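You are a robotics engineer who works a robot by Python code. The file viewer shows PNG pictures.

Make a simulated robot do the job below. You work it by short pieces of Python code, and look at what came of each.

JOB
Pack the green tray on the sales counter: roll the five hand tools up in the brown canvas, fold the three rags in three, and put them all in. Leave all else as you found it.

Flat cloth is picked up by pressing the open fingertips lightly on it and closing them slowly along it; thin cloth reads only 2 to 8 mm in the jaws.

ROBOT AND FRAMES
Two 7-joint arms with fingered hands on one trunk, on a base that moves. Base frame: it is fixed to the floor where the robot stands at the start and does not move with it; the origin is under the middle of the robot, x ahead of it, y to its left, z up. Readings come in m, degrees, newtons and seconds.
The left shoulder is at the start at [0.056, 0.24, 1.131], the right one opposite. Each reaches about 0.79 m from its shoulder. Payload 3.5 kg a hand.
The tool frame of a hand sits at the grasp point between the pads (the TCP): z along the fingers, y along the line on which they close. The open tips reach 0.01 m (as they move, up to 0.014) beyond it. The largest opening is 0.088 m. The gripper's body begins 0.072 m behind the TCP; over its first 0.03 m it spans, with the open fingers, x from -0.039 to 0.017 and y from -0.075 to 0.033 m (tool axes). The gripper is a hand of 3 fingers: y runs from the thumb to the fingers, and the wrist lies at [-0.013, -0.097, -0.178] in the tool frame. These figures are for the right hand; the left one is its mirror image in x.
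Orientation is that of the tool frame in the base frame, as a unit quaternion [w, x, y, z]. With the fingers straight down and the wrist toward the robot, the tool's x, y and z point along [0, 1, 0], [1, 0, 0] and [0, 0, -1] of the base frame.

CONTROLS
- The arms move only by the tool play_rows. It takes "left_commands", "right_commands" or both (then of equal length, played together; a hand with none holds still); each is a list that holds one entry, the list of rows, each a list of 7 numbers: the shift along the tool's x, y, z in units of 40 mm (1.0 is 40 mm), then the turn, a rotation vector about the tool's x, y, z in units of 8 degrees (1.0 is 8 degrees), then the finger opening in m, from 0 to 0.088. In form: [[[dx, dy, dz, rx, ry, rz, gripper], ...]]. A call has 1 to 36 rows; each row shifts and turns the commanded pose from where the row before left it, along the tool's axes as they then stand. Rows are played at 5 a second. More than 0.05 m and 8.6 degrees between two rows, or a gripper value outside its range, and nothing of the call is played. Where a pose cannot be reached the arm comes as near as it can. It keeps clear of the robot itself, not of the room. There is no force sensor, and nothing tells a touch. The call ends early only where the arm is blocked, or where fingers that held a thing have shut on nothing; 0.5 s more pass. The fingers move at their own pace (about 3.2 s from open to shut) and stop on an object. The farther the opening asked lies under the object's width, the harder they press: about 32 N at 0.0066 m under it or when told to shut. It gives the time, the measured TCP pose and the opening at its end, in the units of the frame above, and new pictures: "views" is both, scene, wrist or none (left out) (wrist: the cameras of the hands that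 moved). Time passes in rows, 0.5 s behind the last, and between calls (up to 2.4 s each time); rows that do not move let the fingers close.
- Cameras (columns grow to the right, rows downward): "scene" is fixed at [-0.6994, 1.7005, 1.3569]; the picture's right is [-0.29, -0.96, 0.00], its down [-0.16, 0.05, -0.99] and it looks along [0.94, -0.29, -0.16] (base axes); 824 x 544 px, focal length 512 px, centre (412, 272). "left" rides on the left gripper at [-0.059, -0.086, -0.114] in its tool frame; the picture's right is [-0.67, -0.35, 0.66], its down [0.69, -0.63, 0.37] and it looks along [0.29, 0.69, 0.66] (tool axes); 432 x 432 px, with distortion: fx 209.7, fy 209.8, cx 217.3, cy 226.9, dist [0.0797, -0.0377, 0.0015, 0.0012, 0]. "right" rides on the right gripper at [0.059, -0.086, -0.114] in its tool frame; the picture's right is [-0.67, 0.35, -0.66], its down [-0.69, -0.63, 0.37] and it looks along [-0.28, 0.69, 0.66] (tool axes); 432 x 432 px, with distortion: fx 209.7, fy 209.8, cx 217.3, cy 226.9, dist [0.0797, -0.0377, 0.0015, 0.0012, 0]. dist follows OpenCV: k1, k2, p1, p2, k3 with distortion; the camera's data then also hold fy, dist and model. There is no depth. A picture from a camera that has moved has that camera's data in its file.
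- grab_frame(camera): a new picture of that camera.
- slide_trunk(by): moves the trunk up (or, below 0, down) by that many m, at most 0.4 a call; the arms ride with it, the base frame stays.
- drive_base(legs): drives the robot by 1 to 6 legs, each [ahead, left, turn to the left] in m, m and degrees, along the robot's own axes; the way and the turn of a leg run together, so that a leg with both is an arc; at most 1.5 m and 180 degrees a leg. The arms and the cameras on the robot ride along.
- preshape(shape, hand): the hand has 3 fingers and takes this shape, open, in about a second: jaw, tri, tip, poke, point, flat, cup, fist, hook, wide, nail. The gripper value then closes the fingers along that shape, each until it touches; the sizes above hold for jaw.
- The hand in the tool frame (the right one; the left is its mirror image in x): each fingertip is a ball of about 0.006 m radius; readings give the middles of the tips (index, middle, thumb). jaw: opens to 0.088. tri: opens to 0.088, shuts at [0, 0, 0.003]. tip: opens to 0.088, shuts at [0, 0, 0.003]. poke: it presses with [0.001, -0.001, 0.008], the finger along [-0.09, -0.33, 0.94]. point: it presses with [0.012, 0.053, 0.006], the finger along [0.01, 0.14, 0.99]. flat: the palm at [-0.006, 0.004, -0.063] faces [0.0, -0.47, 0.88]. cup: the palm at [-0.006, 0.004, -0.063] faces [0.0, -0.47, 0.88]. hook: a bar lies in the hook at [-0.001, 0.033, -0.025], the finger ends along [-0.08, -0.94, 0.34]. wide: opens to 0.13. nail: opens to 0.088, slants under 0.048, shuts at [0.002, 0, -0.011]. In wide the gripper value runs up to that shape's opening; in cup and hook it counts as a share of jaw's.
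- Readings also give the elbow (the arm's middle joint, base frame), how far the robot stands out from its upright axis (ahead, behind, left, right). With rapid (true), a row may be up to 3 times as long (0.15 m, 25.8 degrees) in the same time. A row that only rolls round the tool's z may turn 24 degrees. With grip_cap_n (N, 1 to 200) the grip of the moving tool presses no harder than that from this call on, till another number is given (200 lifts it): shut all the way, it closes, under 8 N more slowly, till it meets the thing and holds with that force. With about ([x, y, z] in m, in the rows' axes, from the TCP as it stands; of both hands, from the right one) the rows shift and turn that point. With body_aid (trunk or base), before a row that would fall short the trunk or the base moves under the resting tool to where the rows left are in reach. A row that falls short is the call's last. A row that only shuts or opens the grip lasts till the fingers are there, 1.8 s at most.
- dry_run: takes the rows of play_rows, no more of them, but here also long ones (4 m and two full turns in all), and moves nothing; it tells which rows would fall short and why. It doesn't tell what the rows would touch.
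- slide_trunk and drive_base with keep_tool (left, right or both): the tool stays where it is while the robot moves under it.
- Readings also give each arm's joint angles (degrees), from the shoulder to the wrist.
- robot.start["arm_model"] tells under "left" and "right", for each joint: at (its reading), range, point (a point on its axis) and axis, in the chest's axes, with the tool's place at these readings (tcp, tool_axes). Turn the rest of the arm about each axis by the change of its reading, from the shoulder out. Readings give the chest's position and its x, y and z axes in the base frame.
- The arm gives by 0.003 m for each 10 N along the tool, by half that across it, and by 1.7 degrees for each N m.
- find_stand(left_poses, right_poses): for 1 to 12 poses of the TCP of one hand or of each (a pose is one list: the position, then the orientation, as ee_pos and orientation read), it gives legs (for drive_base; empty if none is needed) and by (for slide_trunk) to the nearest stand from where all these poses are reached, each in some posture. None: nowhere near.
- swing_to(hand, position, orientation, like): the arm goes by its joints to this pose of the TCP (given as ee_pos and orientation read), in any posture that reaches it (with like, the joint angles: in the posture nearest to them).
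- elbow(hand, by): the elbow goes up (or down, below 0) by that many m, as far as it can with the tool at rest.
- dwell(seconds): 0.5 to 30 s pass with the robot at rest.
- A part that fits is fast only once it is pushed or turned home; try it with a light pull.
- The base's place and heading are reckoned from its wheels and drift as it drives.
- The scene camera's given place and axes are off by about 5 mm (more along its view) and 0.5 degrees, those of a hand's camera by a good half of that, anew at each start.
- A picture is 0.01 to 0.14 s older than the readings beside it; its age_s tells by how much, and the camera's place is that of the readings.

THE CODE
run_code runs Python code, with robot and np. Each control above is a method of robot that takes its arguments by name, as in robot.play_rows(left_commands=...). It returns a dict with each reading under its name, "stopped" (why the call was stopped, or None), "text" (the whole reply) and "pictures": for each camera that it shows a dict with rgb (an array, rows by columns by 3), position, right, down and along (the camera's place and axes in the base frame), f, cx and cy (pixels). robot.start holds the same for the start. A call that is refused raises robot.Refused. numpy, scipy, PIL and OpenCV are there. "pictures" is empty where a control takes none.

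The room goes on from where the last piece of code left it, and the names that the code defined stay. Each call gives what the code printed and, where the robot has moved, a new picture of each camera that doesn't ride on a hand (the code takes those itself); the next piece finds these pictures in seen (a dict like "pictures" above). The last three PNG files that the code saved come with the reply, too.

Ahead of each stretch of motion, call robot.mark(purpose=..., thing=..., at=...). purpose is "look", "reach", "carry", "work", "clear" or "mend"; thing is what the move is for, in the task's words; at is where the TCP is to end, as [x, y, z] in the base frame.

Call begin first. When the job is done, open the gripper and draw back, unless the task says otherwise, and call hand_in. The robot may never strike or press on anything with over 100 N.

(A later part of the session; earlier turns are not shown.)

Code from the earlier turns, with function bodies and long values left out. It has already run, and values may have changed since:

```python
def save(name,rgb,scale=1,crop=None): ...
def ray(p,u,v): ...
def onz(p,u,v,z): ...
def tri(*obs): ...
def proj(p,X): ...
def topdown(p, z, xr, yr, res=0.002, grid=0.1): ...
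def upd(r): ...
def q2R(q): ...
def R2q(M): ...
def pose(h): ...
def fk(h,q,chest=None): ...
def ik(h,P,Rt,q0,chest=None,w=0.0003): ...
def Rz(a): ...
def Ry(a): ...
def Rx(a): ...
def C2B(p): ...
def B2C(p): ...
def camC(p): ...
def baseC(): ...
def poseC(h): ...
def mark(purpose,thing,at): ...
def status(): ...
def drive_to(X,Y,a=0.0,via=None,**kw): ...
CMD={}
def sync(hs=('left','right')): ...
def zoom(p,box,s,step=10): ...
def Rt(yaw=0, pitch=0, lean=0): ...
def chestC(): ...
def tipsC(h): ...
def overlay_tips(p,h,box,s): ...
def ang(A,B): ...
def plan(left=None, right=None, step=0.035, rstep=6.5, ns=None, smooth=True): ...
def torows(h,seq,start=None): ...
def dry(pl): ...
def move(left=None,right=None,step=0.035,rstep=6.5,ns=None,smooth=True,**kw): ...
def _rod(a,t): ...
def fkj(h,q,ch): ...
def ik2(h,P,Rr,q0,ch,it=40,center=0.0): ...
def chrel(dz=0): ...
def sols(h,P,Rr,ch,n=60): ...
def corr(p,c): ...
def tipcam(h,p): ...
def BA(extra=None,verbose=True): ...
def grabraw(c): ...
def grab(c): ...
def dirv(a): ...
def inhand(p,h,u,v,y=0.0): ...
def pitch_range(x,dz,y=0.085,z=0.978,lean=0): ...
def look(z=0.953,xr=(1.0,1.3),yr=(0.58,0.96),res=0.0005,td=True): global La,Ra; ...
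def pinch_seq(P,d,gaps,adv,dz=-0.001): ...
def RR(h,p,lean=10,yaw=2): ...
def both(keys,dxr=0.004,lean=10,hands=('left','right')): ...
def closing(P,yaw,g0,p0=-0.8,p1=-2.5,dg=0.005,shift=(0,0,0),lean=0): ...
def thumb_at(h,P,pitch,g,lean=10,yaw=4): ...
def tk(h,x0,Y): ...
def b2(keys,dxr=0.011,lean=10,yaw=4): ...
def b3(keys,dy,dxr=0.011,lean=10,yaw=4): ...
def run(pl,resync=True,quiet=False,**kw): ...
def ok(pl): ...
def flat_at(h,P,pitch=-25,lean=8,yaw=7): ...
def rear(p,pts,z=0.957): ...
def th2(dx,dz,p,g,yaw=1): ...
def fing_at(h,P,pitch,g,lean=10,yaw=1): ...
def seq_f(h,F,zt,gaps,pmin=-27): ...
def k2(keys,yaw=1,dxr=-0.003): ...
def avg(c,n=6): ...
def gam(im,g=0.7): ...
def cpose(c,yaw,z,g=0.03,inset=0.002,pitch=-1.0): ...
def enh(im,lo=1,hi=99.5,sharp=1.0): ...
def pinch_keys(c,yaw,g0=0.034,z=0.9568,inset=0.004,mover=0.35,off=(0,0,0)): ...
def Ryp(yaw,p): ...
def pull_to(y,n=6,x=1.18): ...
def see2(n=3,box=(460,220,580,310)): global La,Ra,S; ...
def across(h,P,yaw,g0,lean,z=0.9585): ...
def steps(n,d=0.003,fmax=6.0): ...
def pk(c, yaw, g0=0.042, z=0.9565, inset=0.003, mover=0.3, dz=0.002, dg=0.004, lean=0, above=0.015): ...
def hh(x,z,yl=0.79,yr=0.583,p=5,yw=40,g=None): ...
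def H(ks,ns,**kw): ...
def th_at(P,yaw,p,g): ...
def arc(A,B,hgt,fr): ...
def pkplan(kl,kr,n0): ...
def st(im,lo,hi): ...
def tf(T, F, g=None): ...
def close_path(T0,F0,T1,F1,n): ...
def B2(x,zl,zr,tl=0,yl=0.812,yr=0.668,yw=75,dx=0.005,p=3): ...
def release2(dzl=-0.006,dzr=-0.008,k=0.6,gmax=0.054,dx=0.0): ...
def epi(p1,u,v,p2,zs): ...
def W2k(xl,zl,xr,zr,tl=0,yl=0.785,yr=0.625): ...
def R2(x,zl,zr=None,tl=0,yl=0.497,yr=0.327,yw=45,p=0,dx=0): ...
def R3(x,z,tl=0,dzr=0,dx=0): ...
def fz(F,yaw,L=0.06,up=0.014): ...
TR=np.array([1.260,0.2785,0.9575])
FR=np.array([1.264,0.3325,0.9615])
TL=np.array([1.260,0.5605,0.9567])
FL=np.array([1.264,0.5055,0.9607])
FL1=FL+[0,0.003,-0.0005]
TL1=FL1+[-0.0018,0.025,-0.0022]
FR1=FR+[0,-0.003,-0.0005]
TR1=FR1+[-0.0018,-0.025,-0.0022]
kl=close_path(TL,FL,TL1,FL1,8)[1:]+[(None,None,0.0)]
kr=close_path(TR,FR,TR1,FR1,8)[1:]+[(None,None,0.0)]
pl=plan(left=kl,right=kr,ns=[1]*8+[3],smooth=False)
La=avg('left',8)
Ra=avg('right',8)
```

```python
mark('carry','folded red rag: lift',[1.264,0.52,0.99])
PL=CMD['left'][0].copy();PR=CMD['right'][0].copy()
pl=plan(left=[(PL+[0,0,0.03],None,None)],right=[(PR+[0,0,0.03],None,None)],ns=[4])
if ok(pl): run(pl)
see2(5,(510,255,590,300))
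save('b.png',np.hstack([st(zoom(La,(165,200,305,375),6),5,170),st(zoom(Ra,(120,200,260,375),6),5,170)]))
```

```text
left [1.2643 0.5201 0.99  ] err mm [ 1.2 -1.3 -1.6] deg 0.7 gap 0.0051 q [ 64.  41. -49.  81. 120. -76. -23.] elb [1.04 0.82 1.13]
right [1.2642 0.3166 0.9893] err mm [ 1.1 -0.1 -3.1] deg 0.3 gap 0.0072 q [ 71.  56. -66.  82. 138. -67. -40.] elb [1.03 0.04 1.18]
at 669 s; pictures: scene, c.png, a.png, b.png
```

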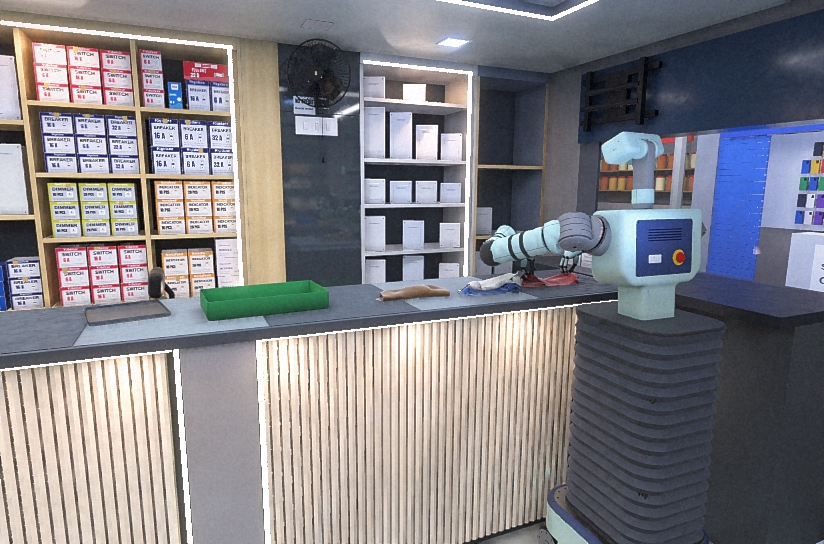

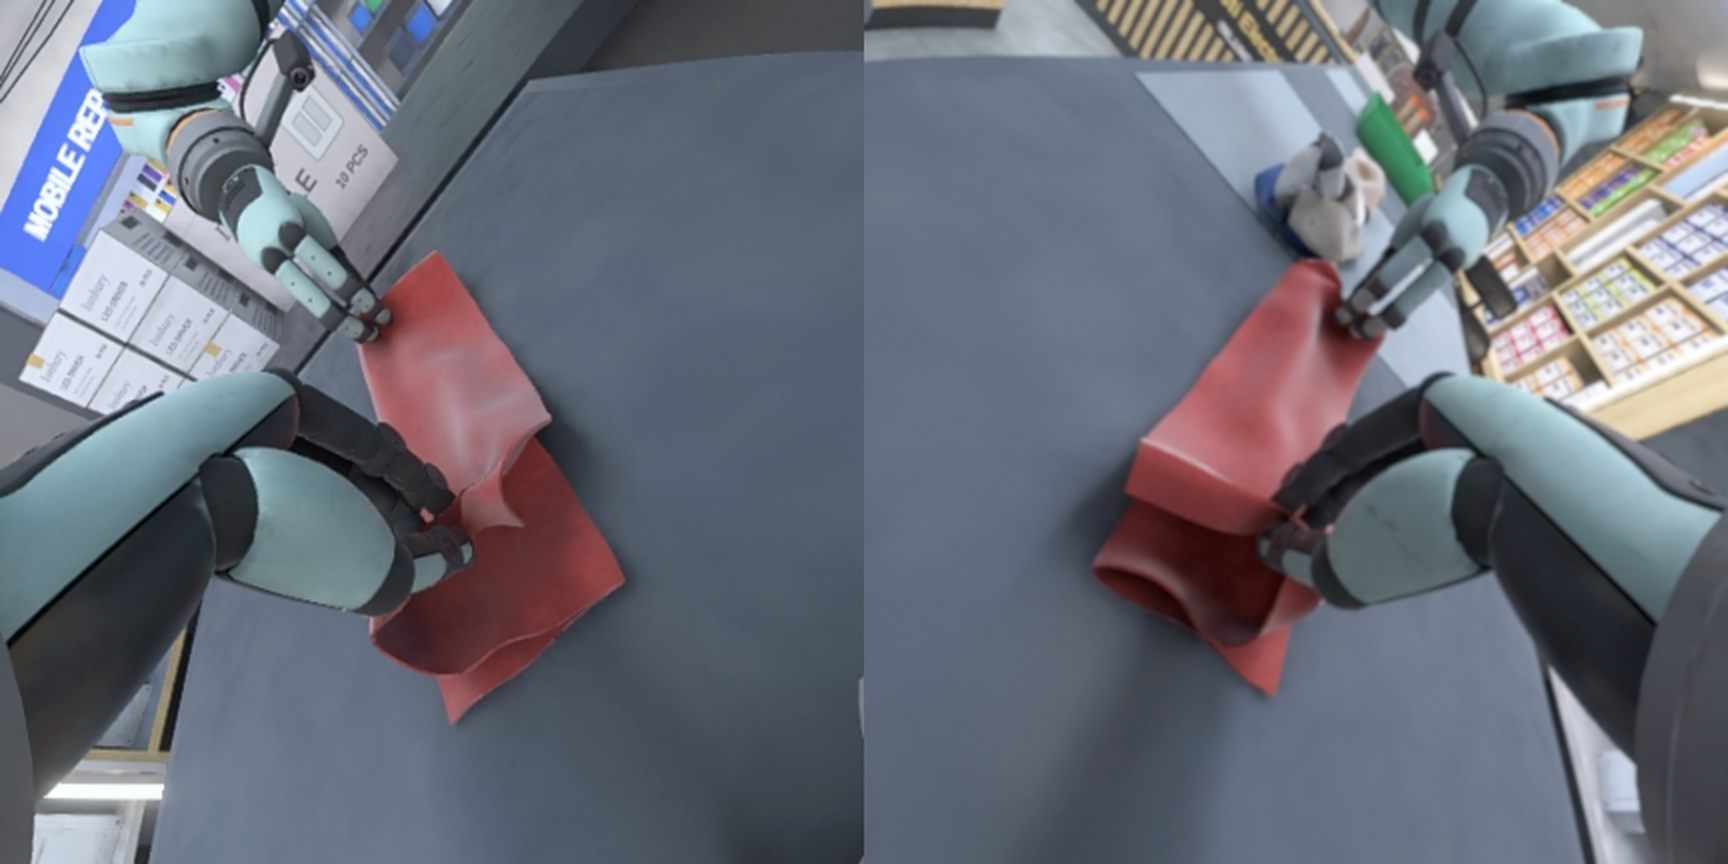

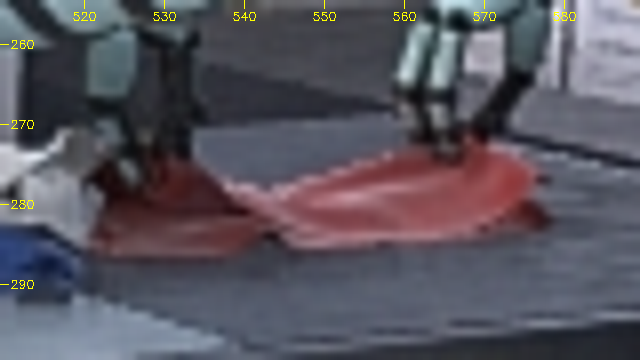

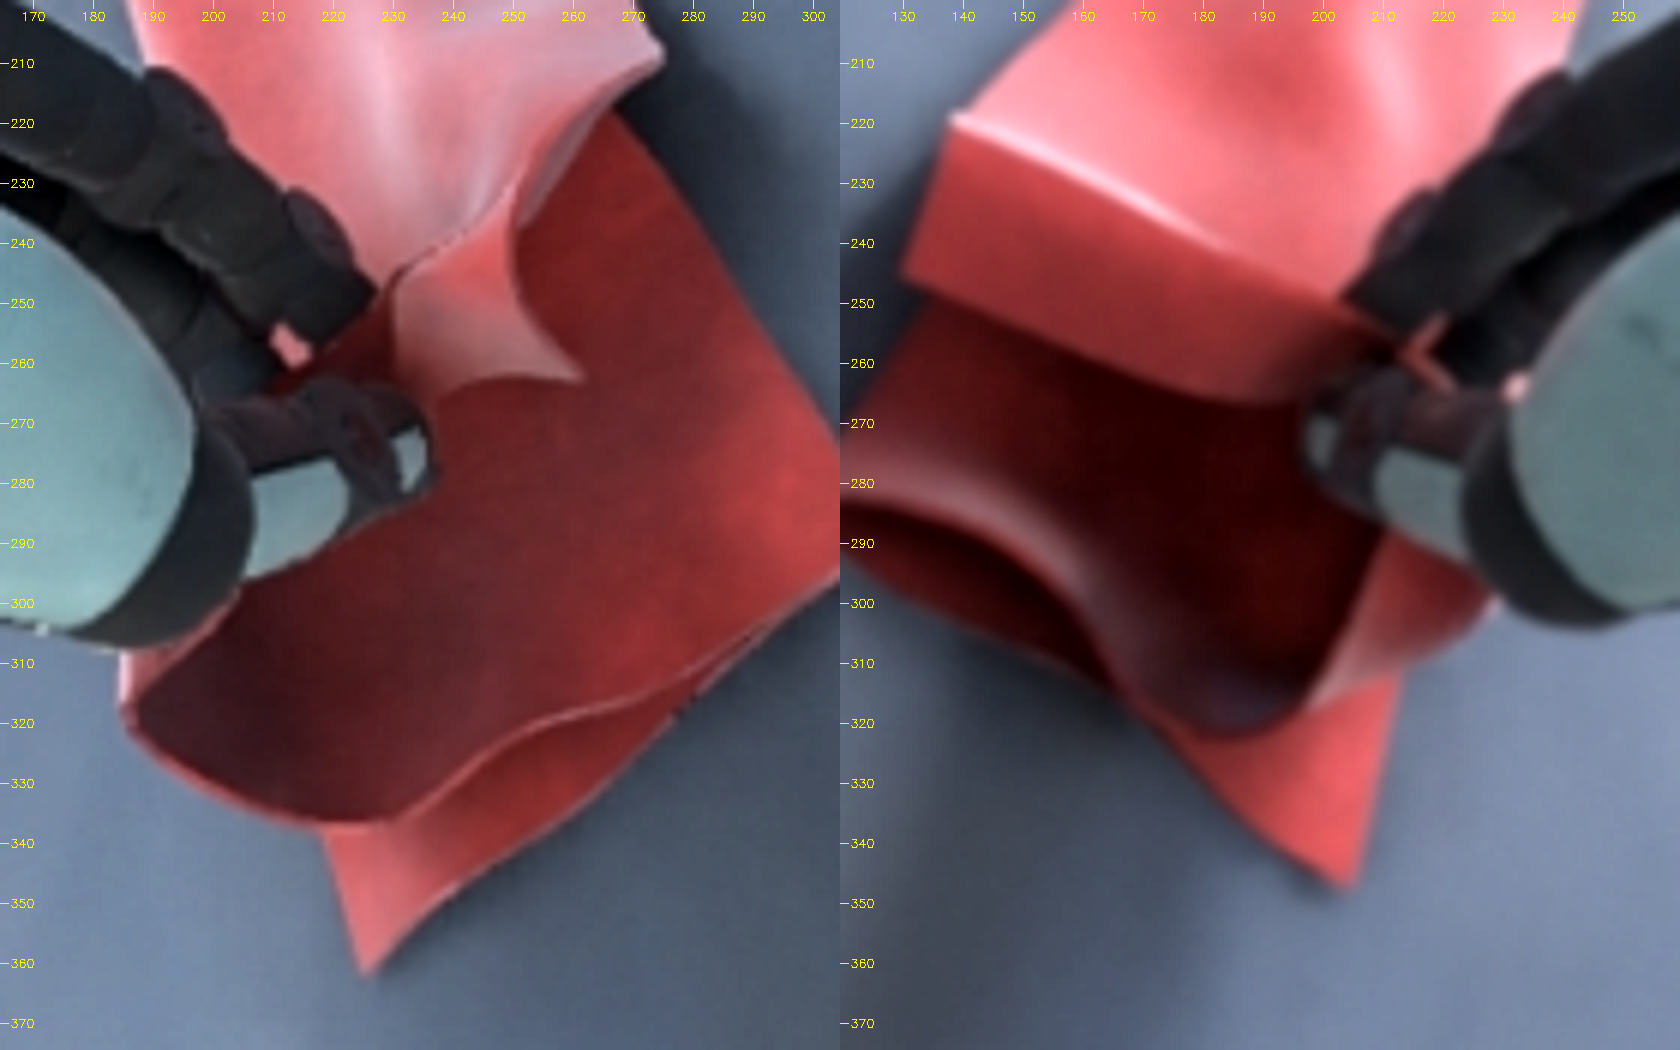

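```python
mark('mend','folded red rag: regrip through all layers',[1.264,0.54,0.96])
FL2=np.array([1.264,0.513,0.9622]);FR2=np.array([1.264,0.3235,0.9635])
TLo=np.array([1.260,0.576,0.966]);TRo=np.array([1.260,0.2605,0.967])
kl=[(PL+[0,0.001,0.002],None,None)]+close_path(FL2+[-0.0015,0.022,0.001],FL2+[0,0,0.001],TLo,FL2,8)
kr=[(PR+[0,-0.001,0.002],None,None)]+close_path(FR2+[-0.0015,-0.022,0.001],FR2+[0,0,0.001],TRo,FR2,8)
pl=plan(left=kl,right=kr,ns=[3,2]+[1]*8,smooth=False)
if ok(pl): run(pl)
see2(5,None)
a=topdown(La,0.956,(1.16,1.38),(0.24,0.64),0.0005);b=topdown(Ra,0.956,(1.16,1.38),(0.24,0.64),0.0005)
save('b.png',np.hstack([np.array(a),np.array(b)]))
print(tipsC('left'),tipsC('right'))
```

```text
left [1.2626 0.5432 0.9648] err mm [ 0.6 -1.2 -1.8] deg 0.3 gap 0.0495 q [ 66.  42. -54.  80. 118. -81. -20.] elb [1.05 0.82 1.14]
right [1.2627 0.2925 0.9648] err mm [ 0.6  0.4 -2.9] deg 0.4 gap 0.0498 q [ 74.  56. -72.  82. 134. -69. -37.] elb [1.03 0.04 1.19]
[[1.2594 0.5117 0.9607]
 [1.2733 0.5132 0.9598]
 [1.2603 0.5753 0.9634]] [[1.2601 0.3236 0.9607]
 [1.2739 0.322  0.9601]
 [1.2603 0.2608 0.9628]]
at 672 s; pictures: scene, c.png, b.png
```

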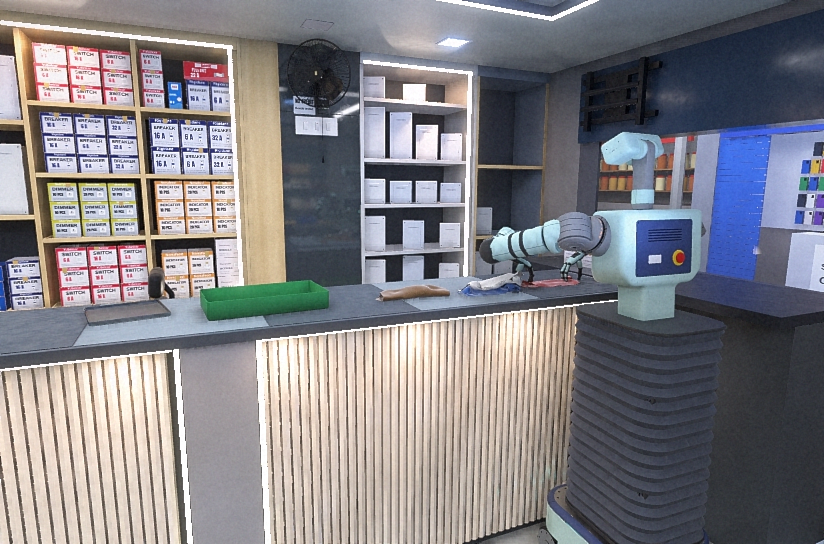

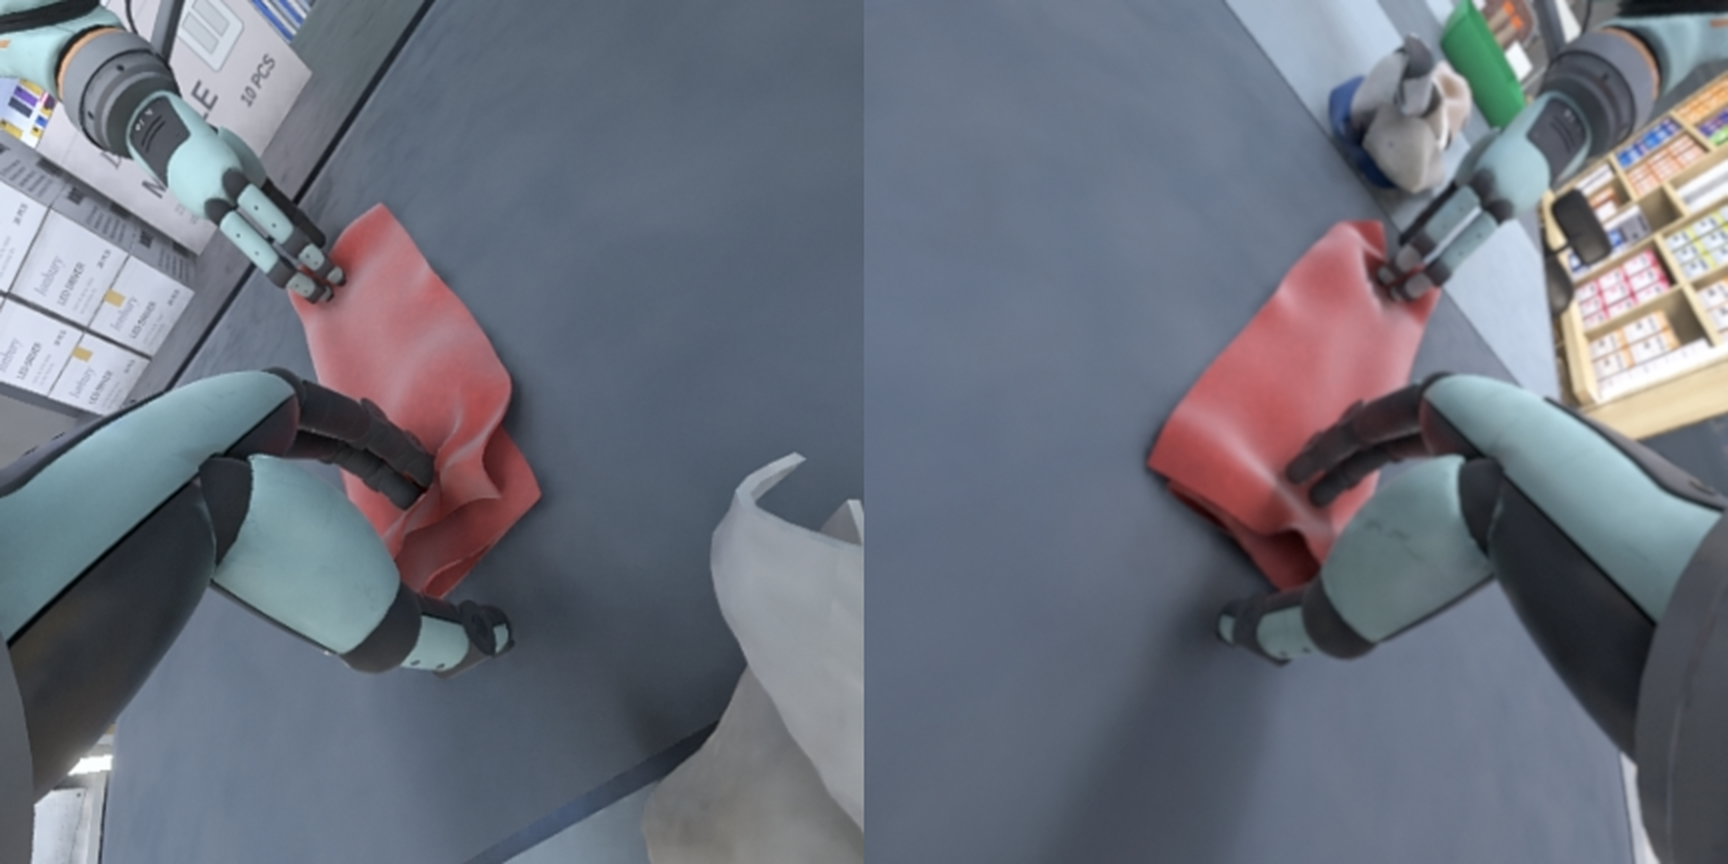

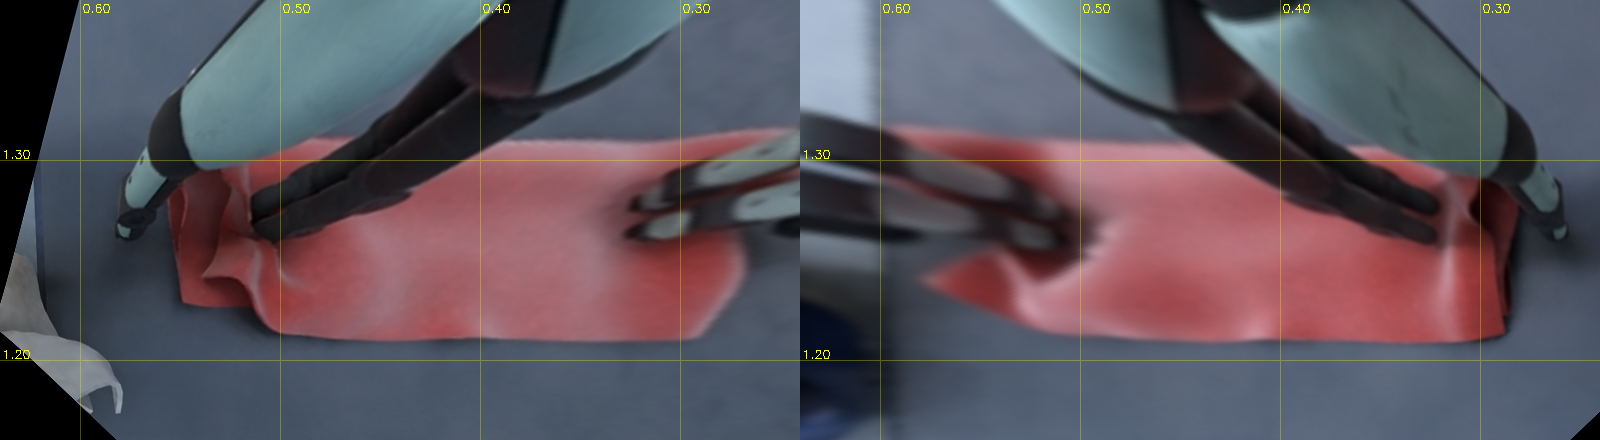

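```python
oL=np.array([0,0,0.0018]);oR=np.array([0,0,0.0029])
TL=np.array([1.260,0.566,0.9532])+oL;FL=np.array([1.264,0.503,0.9562])+oL
TR=np.array([1.260,0.271,0.9532])+oR;FR=np.array([1.264,0.334,0.9562])+oR
up=np.array([0,0,0.008])
kl=[tf(TL+up,FL+up)]+close_path(TL,FL,FL+[-0.0018,0.028,-0.002],FL+[0,0.002,-0.0003],10)
kr=[tf(TR+up,FR+up)]+close_path(TR,FR,FR+[-0.0018,-0.028,-0.002],FR+[0,-0.002,-0.0003],10)
pl=plan(left=kl,right=kr,ns=[2,2]+[1]*10,smooth=False)
if ok(pl): run(pl)
see2(5,None)
print(tipsC('left'),tipsC('right'))
save('b.png',np.hstack([st(zoom(La,(165,200,305,375),6),5,170),st(zoom(Ra,(120,200,260,375),6),5,170)]))
```

```text
left [1.264  0.5171 0.9593] err mm [ 0.9 -1.2 -0. ] deg 0.5 gap 0.0156 q [ 62.  39. -50.  78. 118. -76. -26.] elb [1.04 0.81 1.11]
right [1.264  0.3183 0.9593] err mm [ 0.9 -0.4 -1.1] deg 0.4 gap 0.0147 q [ 69.  54. -67.  80. 136. -65. -43.] elb [1.03 0.04 1.17]
[[1.2596 0.507  0.9585]
 [1.2739 0.5053 0.9598]
 [1.2644 0.5233 0.9579]] [[1.2592 0.328  0.9588]
 [1.2736 0.3291 0.9597]
 [1.2628 0.3133 0.9595]]
at 676 s; pictures: scene, c.png, b.png
```

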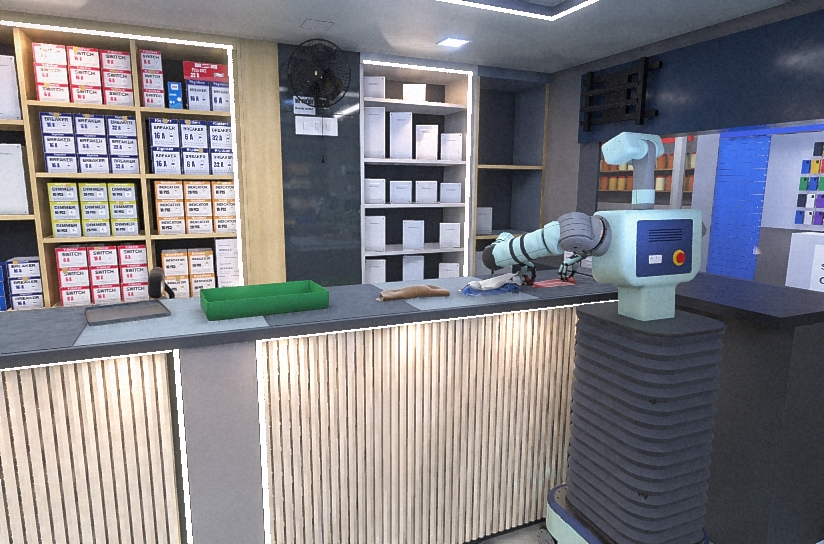

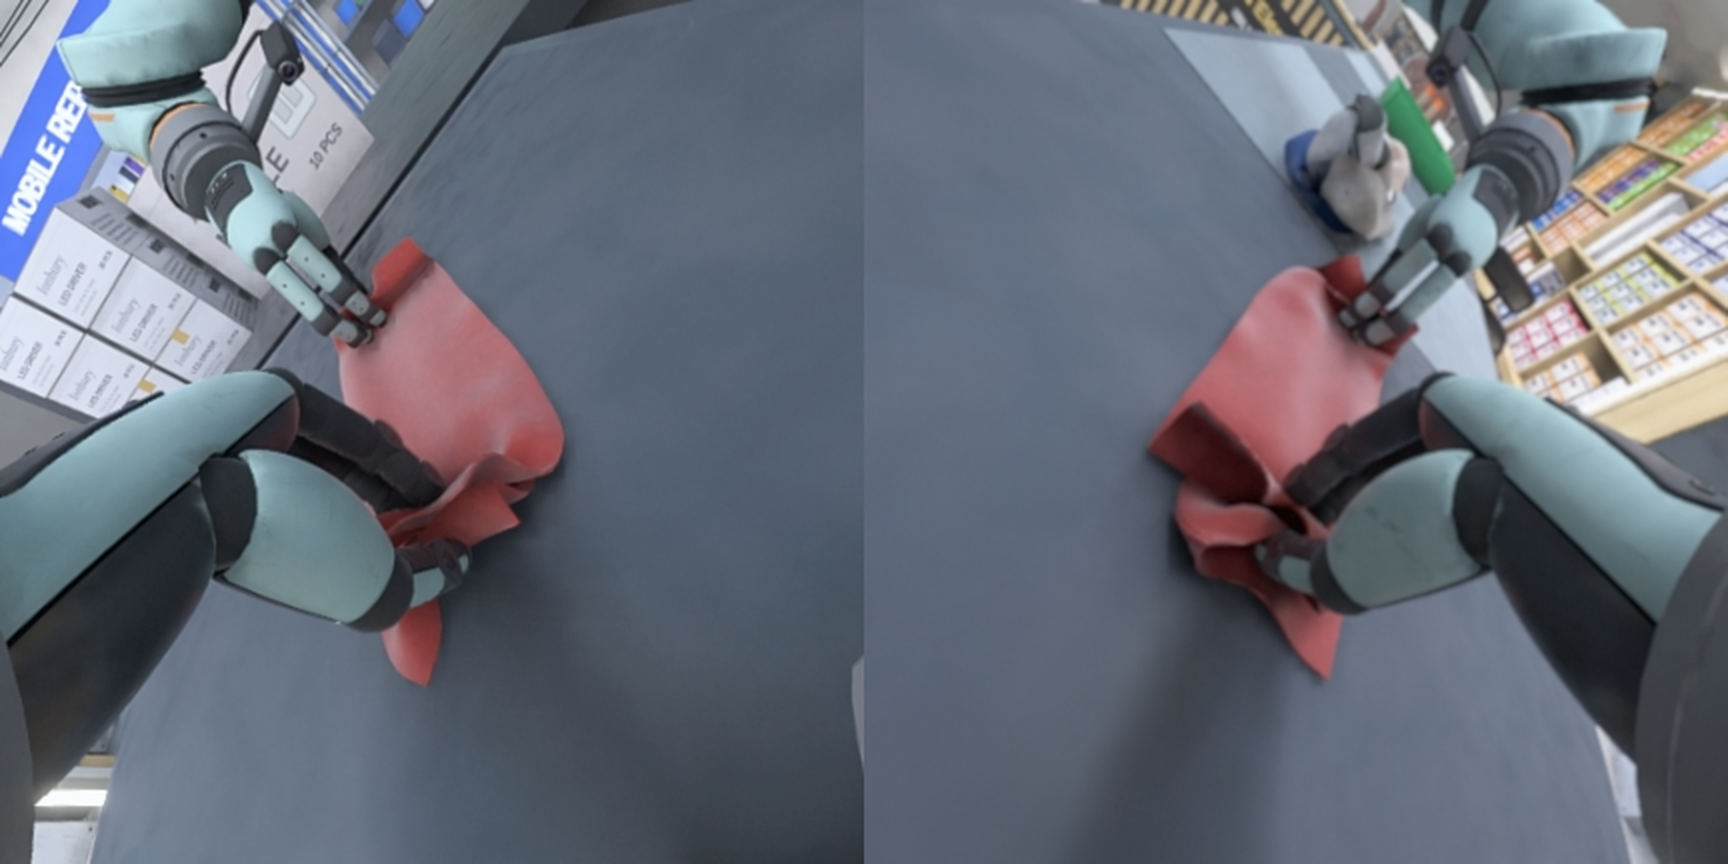

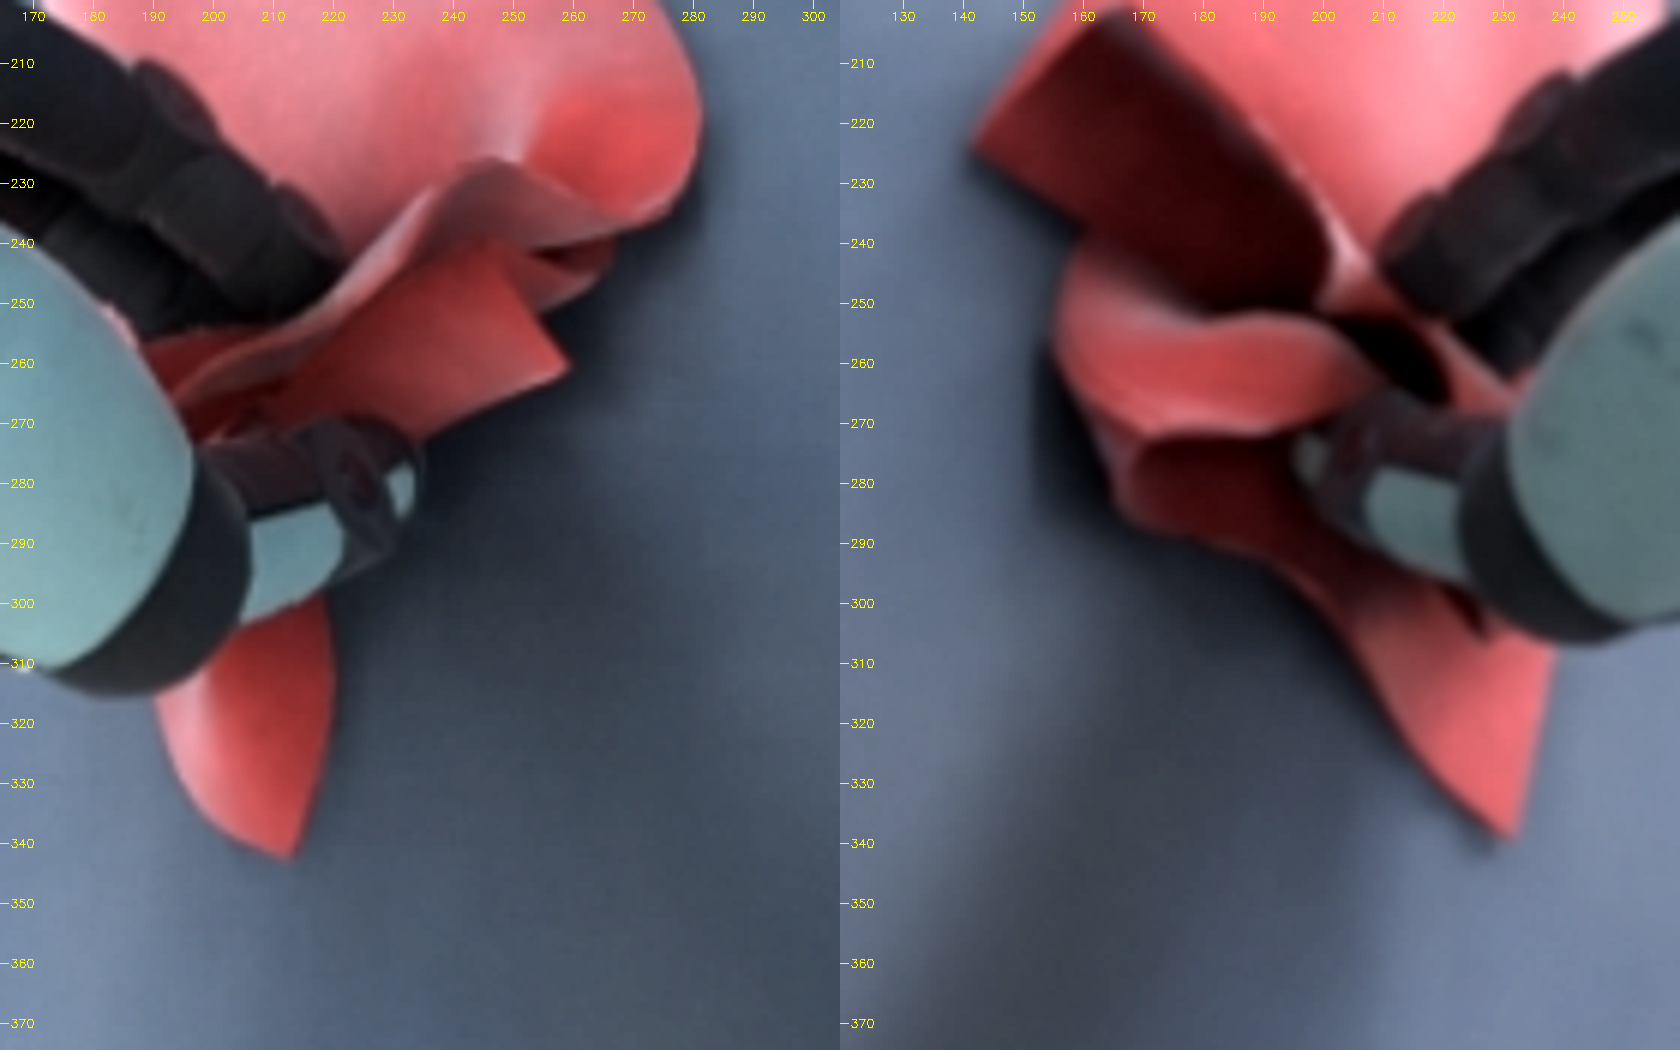

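```python
mark('carry','folded red rag: lift',[1.264,0.517,0.99])
PL=CMD['left'][0].copy();PR=CMD['right'][0].copy()
pl=plan(left=[(None,None,0.0),(PL+[0,0,0.03],None,None)],right=[(None,None,0.0),(PR+[0,0,0.03],None,None)],ns=[3,4],smooth=False)
if ok(pl): run(pl,grip_cap_n=16)
see2(5,(510,255,590,300))
save('b.png',np.hstack([st(zoom(La,(165,200,305,375),6),5,170),st(zoom(Ra,(120,200,260,375),6),5,170)]))
```

```text
left [1.2639 0.517  0.9881] err mm [ 0.8 -1.3 -1.2] deg 0.4 gap 0.0087 q [ 65.  40. -49.  80. 120. -78. -22.] elb [1.05 0.82 1.13]
right [1.2639 0.3182 0.9871] err mm [ 0.9 -0.5 -3.3] deg 0.2 gap 0.0057 q [ 72.  56. -67.  82. 138. -67. -40.] elb [1.03 0.04 1.19]
at 678 s; pictures: scene, c.png, a.png, b.png
```

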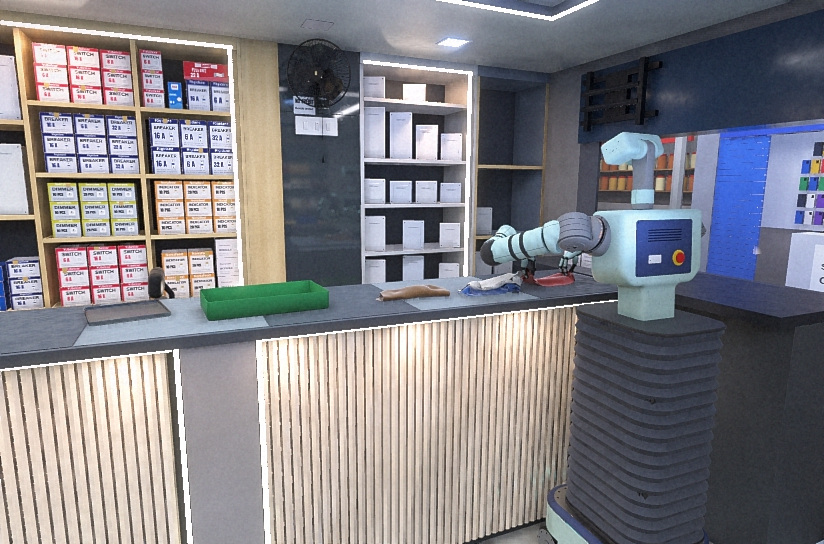

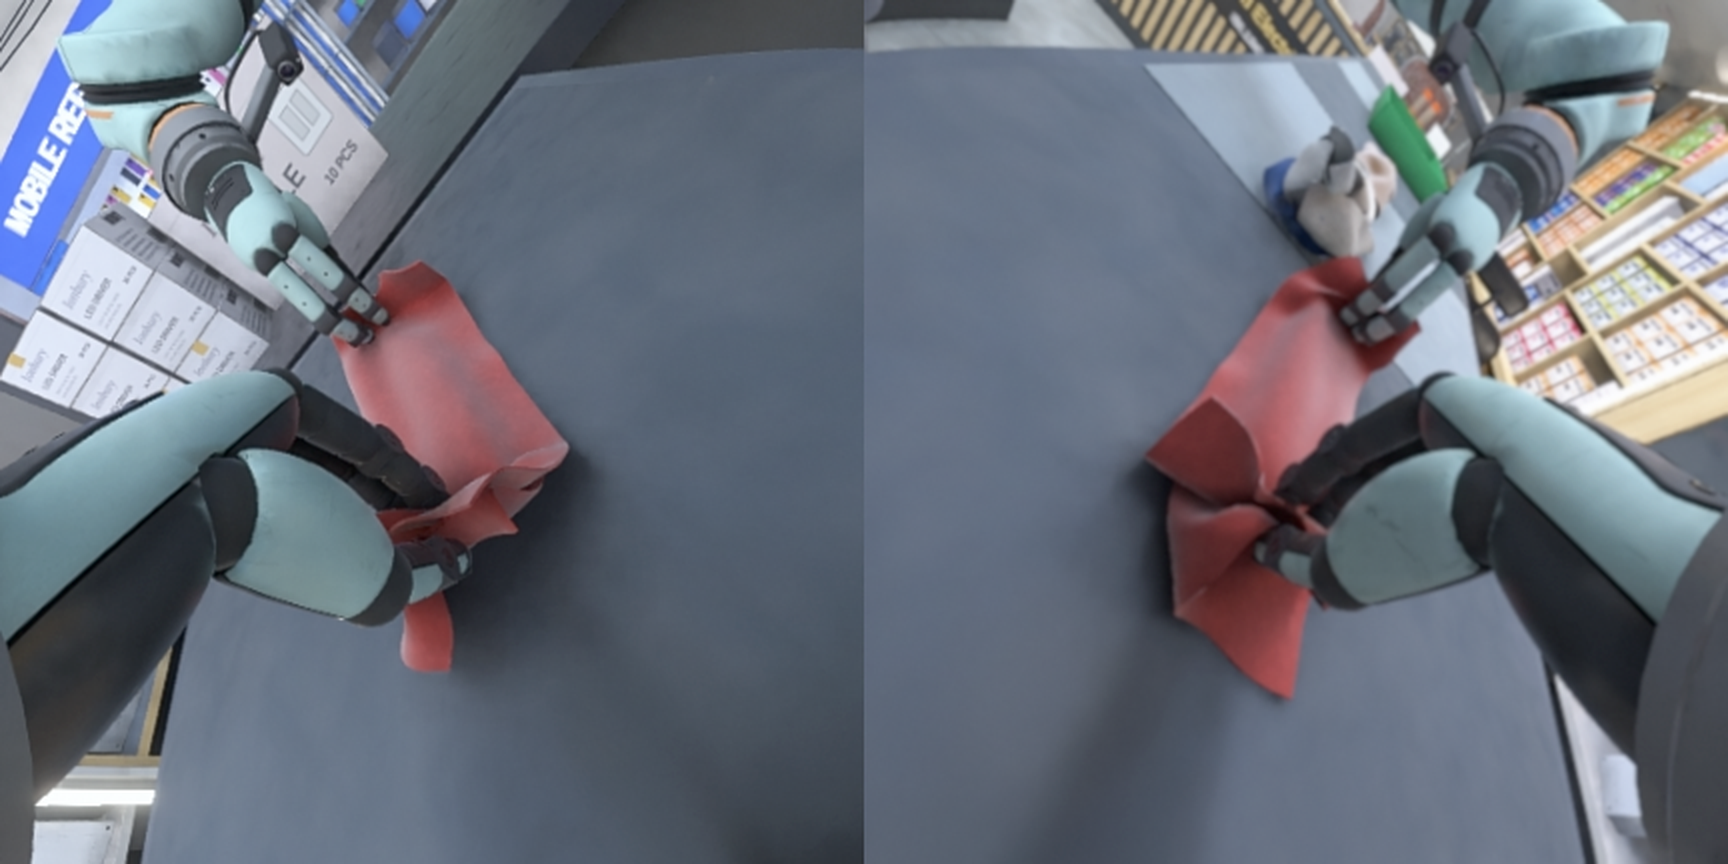

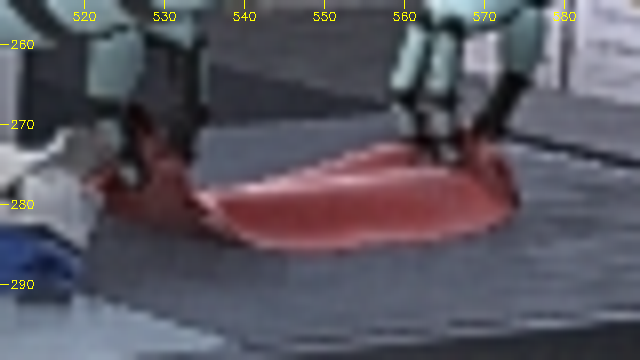

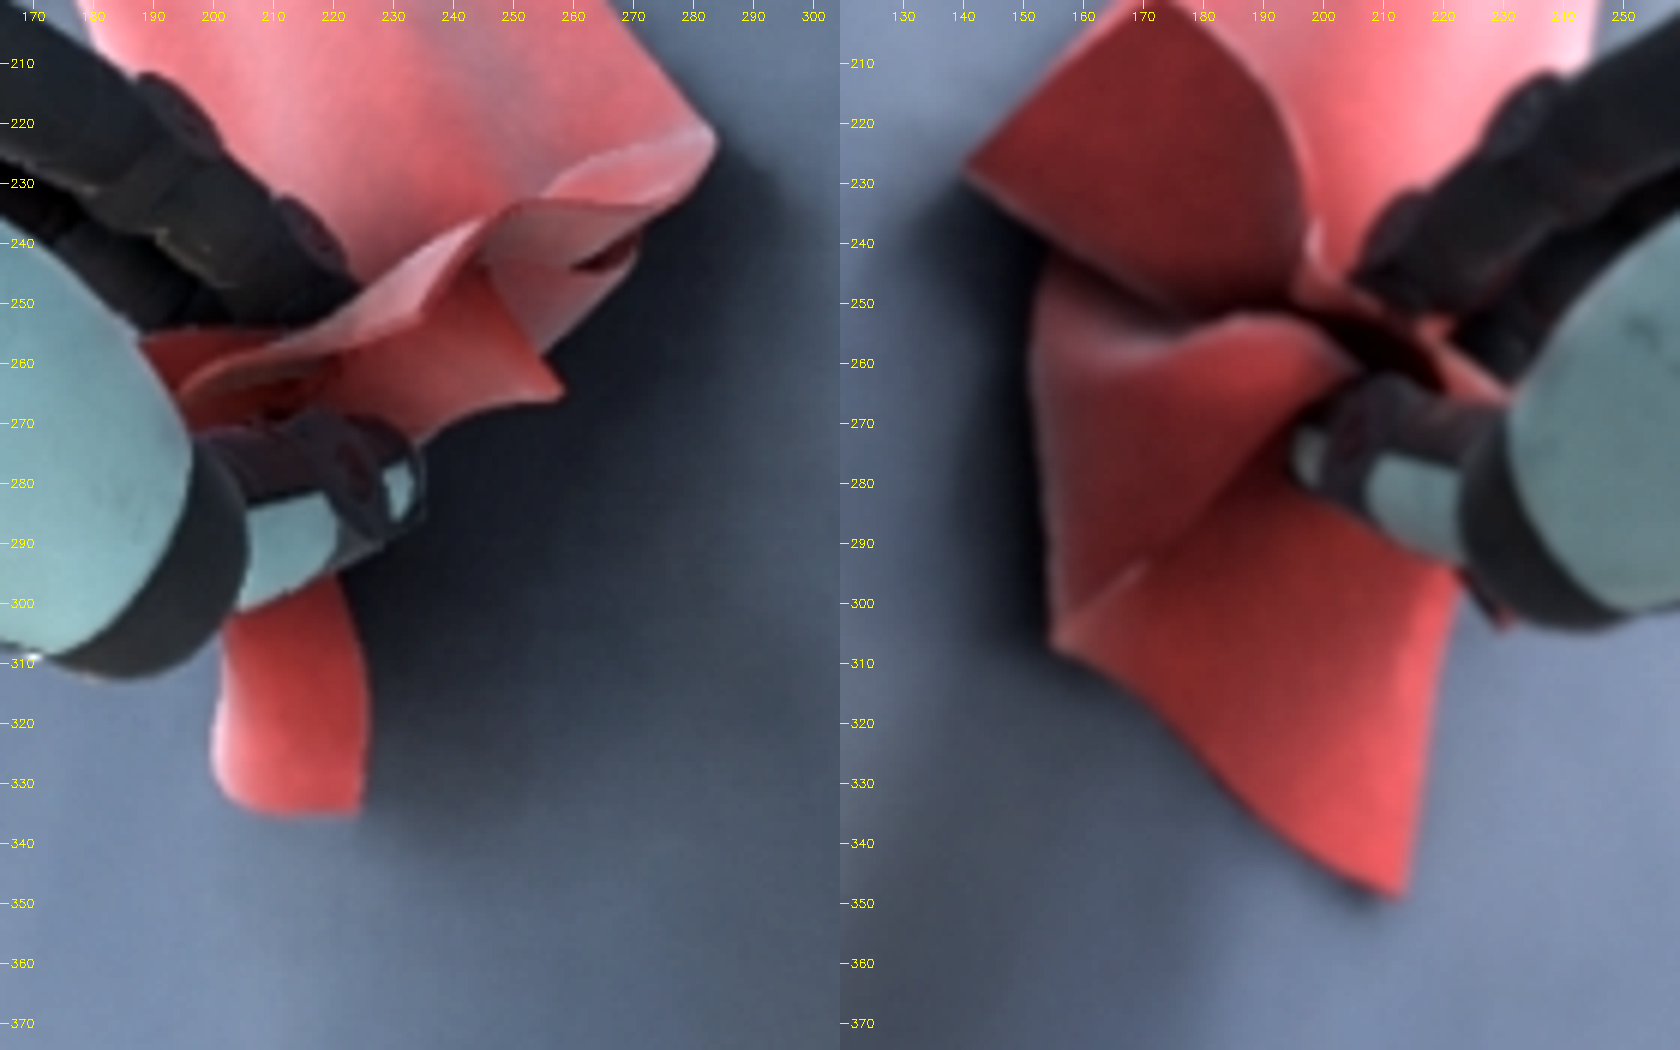

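```python
mark('mend','folded red rag: take the lowest layer too',[1.264,0.31,0.96])
FRp=np.array([1.264,0.332,0.9575])+oR
kr=[(PR+[0,0,0.002],None,None)]+close_path(FRp+[-0.0018,-0.026,0.0],FRp,np.array([1.260,0.277,0.965])+oR,FRp,6)
pl=plan(left=[(PL+[0,0,0.006],None,None)],right=kr,ns=[3,1]+[1]*6,smooth=False)
if ok(pl): run(pl)
see2(5,None)
save('b.png',st(zoom(Ra,(120,200,260,375),6),5,170))
print(tipsC('right'))
```

```text
left [1.2636 0.517  0.9636] err mm [ 0.5 -1.2 -1.7] deg 0.4 gap 0.0087 q [ 63.  39. -50.  79. 118. -76. -25.] elb [1.04 0.81 1.12]
right [1.2631 0.3042 0.965 ] err mm [ 1.1 -0.6 -1.6] deg 0.6 gap 0.0483 q [ 77.  54. -75.  82. 131. -69. -32.] elb [1.04 0.05 1.2 ]
[[1.2612 0.3371 0.9592]
 [1.2747 0.3357 0.9591]
 [1.2612 0.2762 0.9653]]
at 681 s; pictures: scene, c.png, b.png
```

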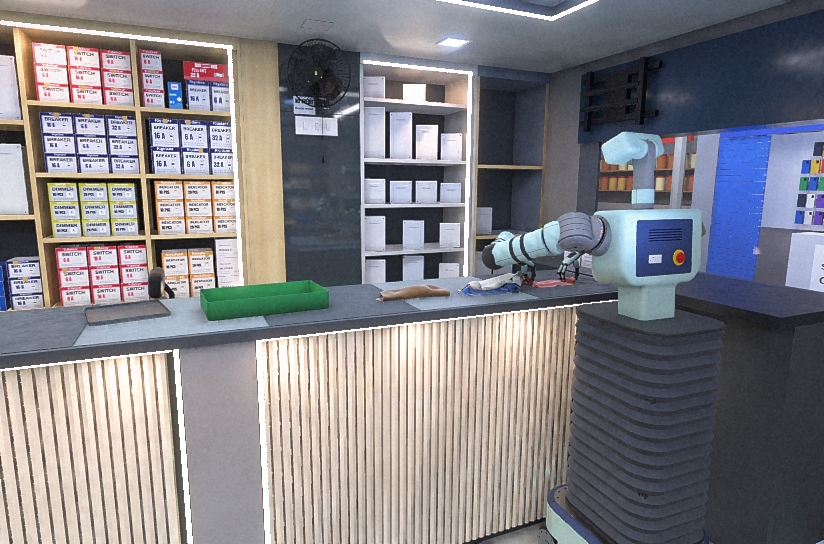

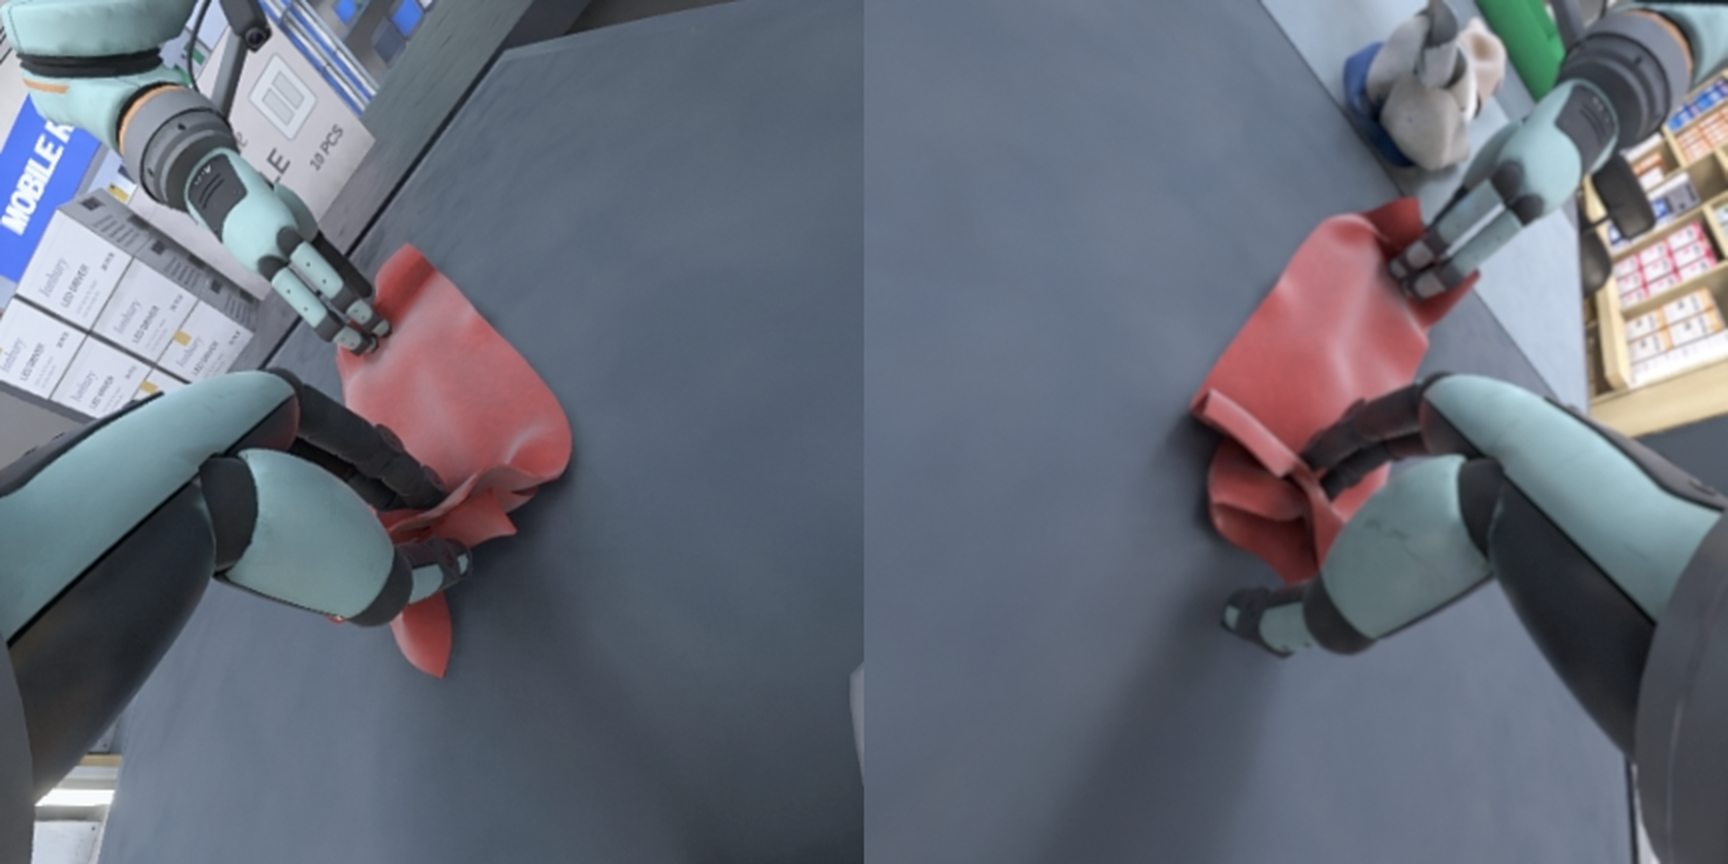

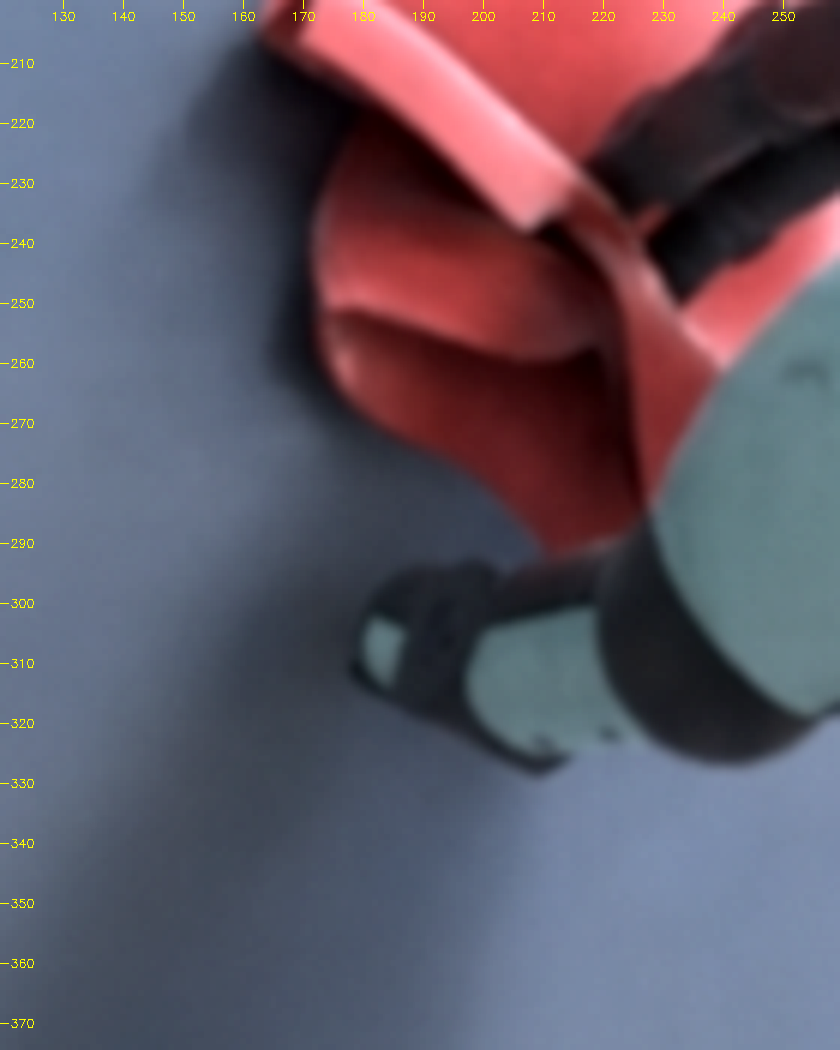

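```python
E=onz(Ra,198,279,0.952);print(E,onz(Ra,185,271,0.953),onz(Ra,209,291,0.952))
TR=np.array([1.263,E[1]+0.001,0.9522])+oR;FR=np.array([1.264,0.338,0.9558])+oR
kr=[tf(TR+[0,0,0.009],FRp+[0,0.003,0.001])]+close_path(TR,FR,FR+[-0.001,-0.027,-0.0022],FR+[0,-0.002,-0.0003],6)
pl=plan(right=kr,ns=[2,2]+[1]*6,smooth=False)
if ok(pl): run(pl)
see2(5,None)
save('b.png',st(zoom(Ra,(120,200,260,375),6),5,170))
print(tipsC('right'))
```

```text
[1.2672 0.3003 0.952 ] [1.2546 0.2987 0.953 ] [1.28   0.2981 0.952 ]
right [1.2645 0.3233 0.9599] err mm [ 1.   0.1 -0. ] deg 0.3 gap 0.0111 q [ 70.  53. -69.  79. 140. -65. -46.] elb [1.03 0.05 1.17]
[[1.2598 0.3326 0.9576]
 [1.2734 0.3348 0.9592]
 [1.2633 0.3175 0.9577]]
at 684 s; pictures: scene, c.png, b.png
```

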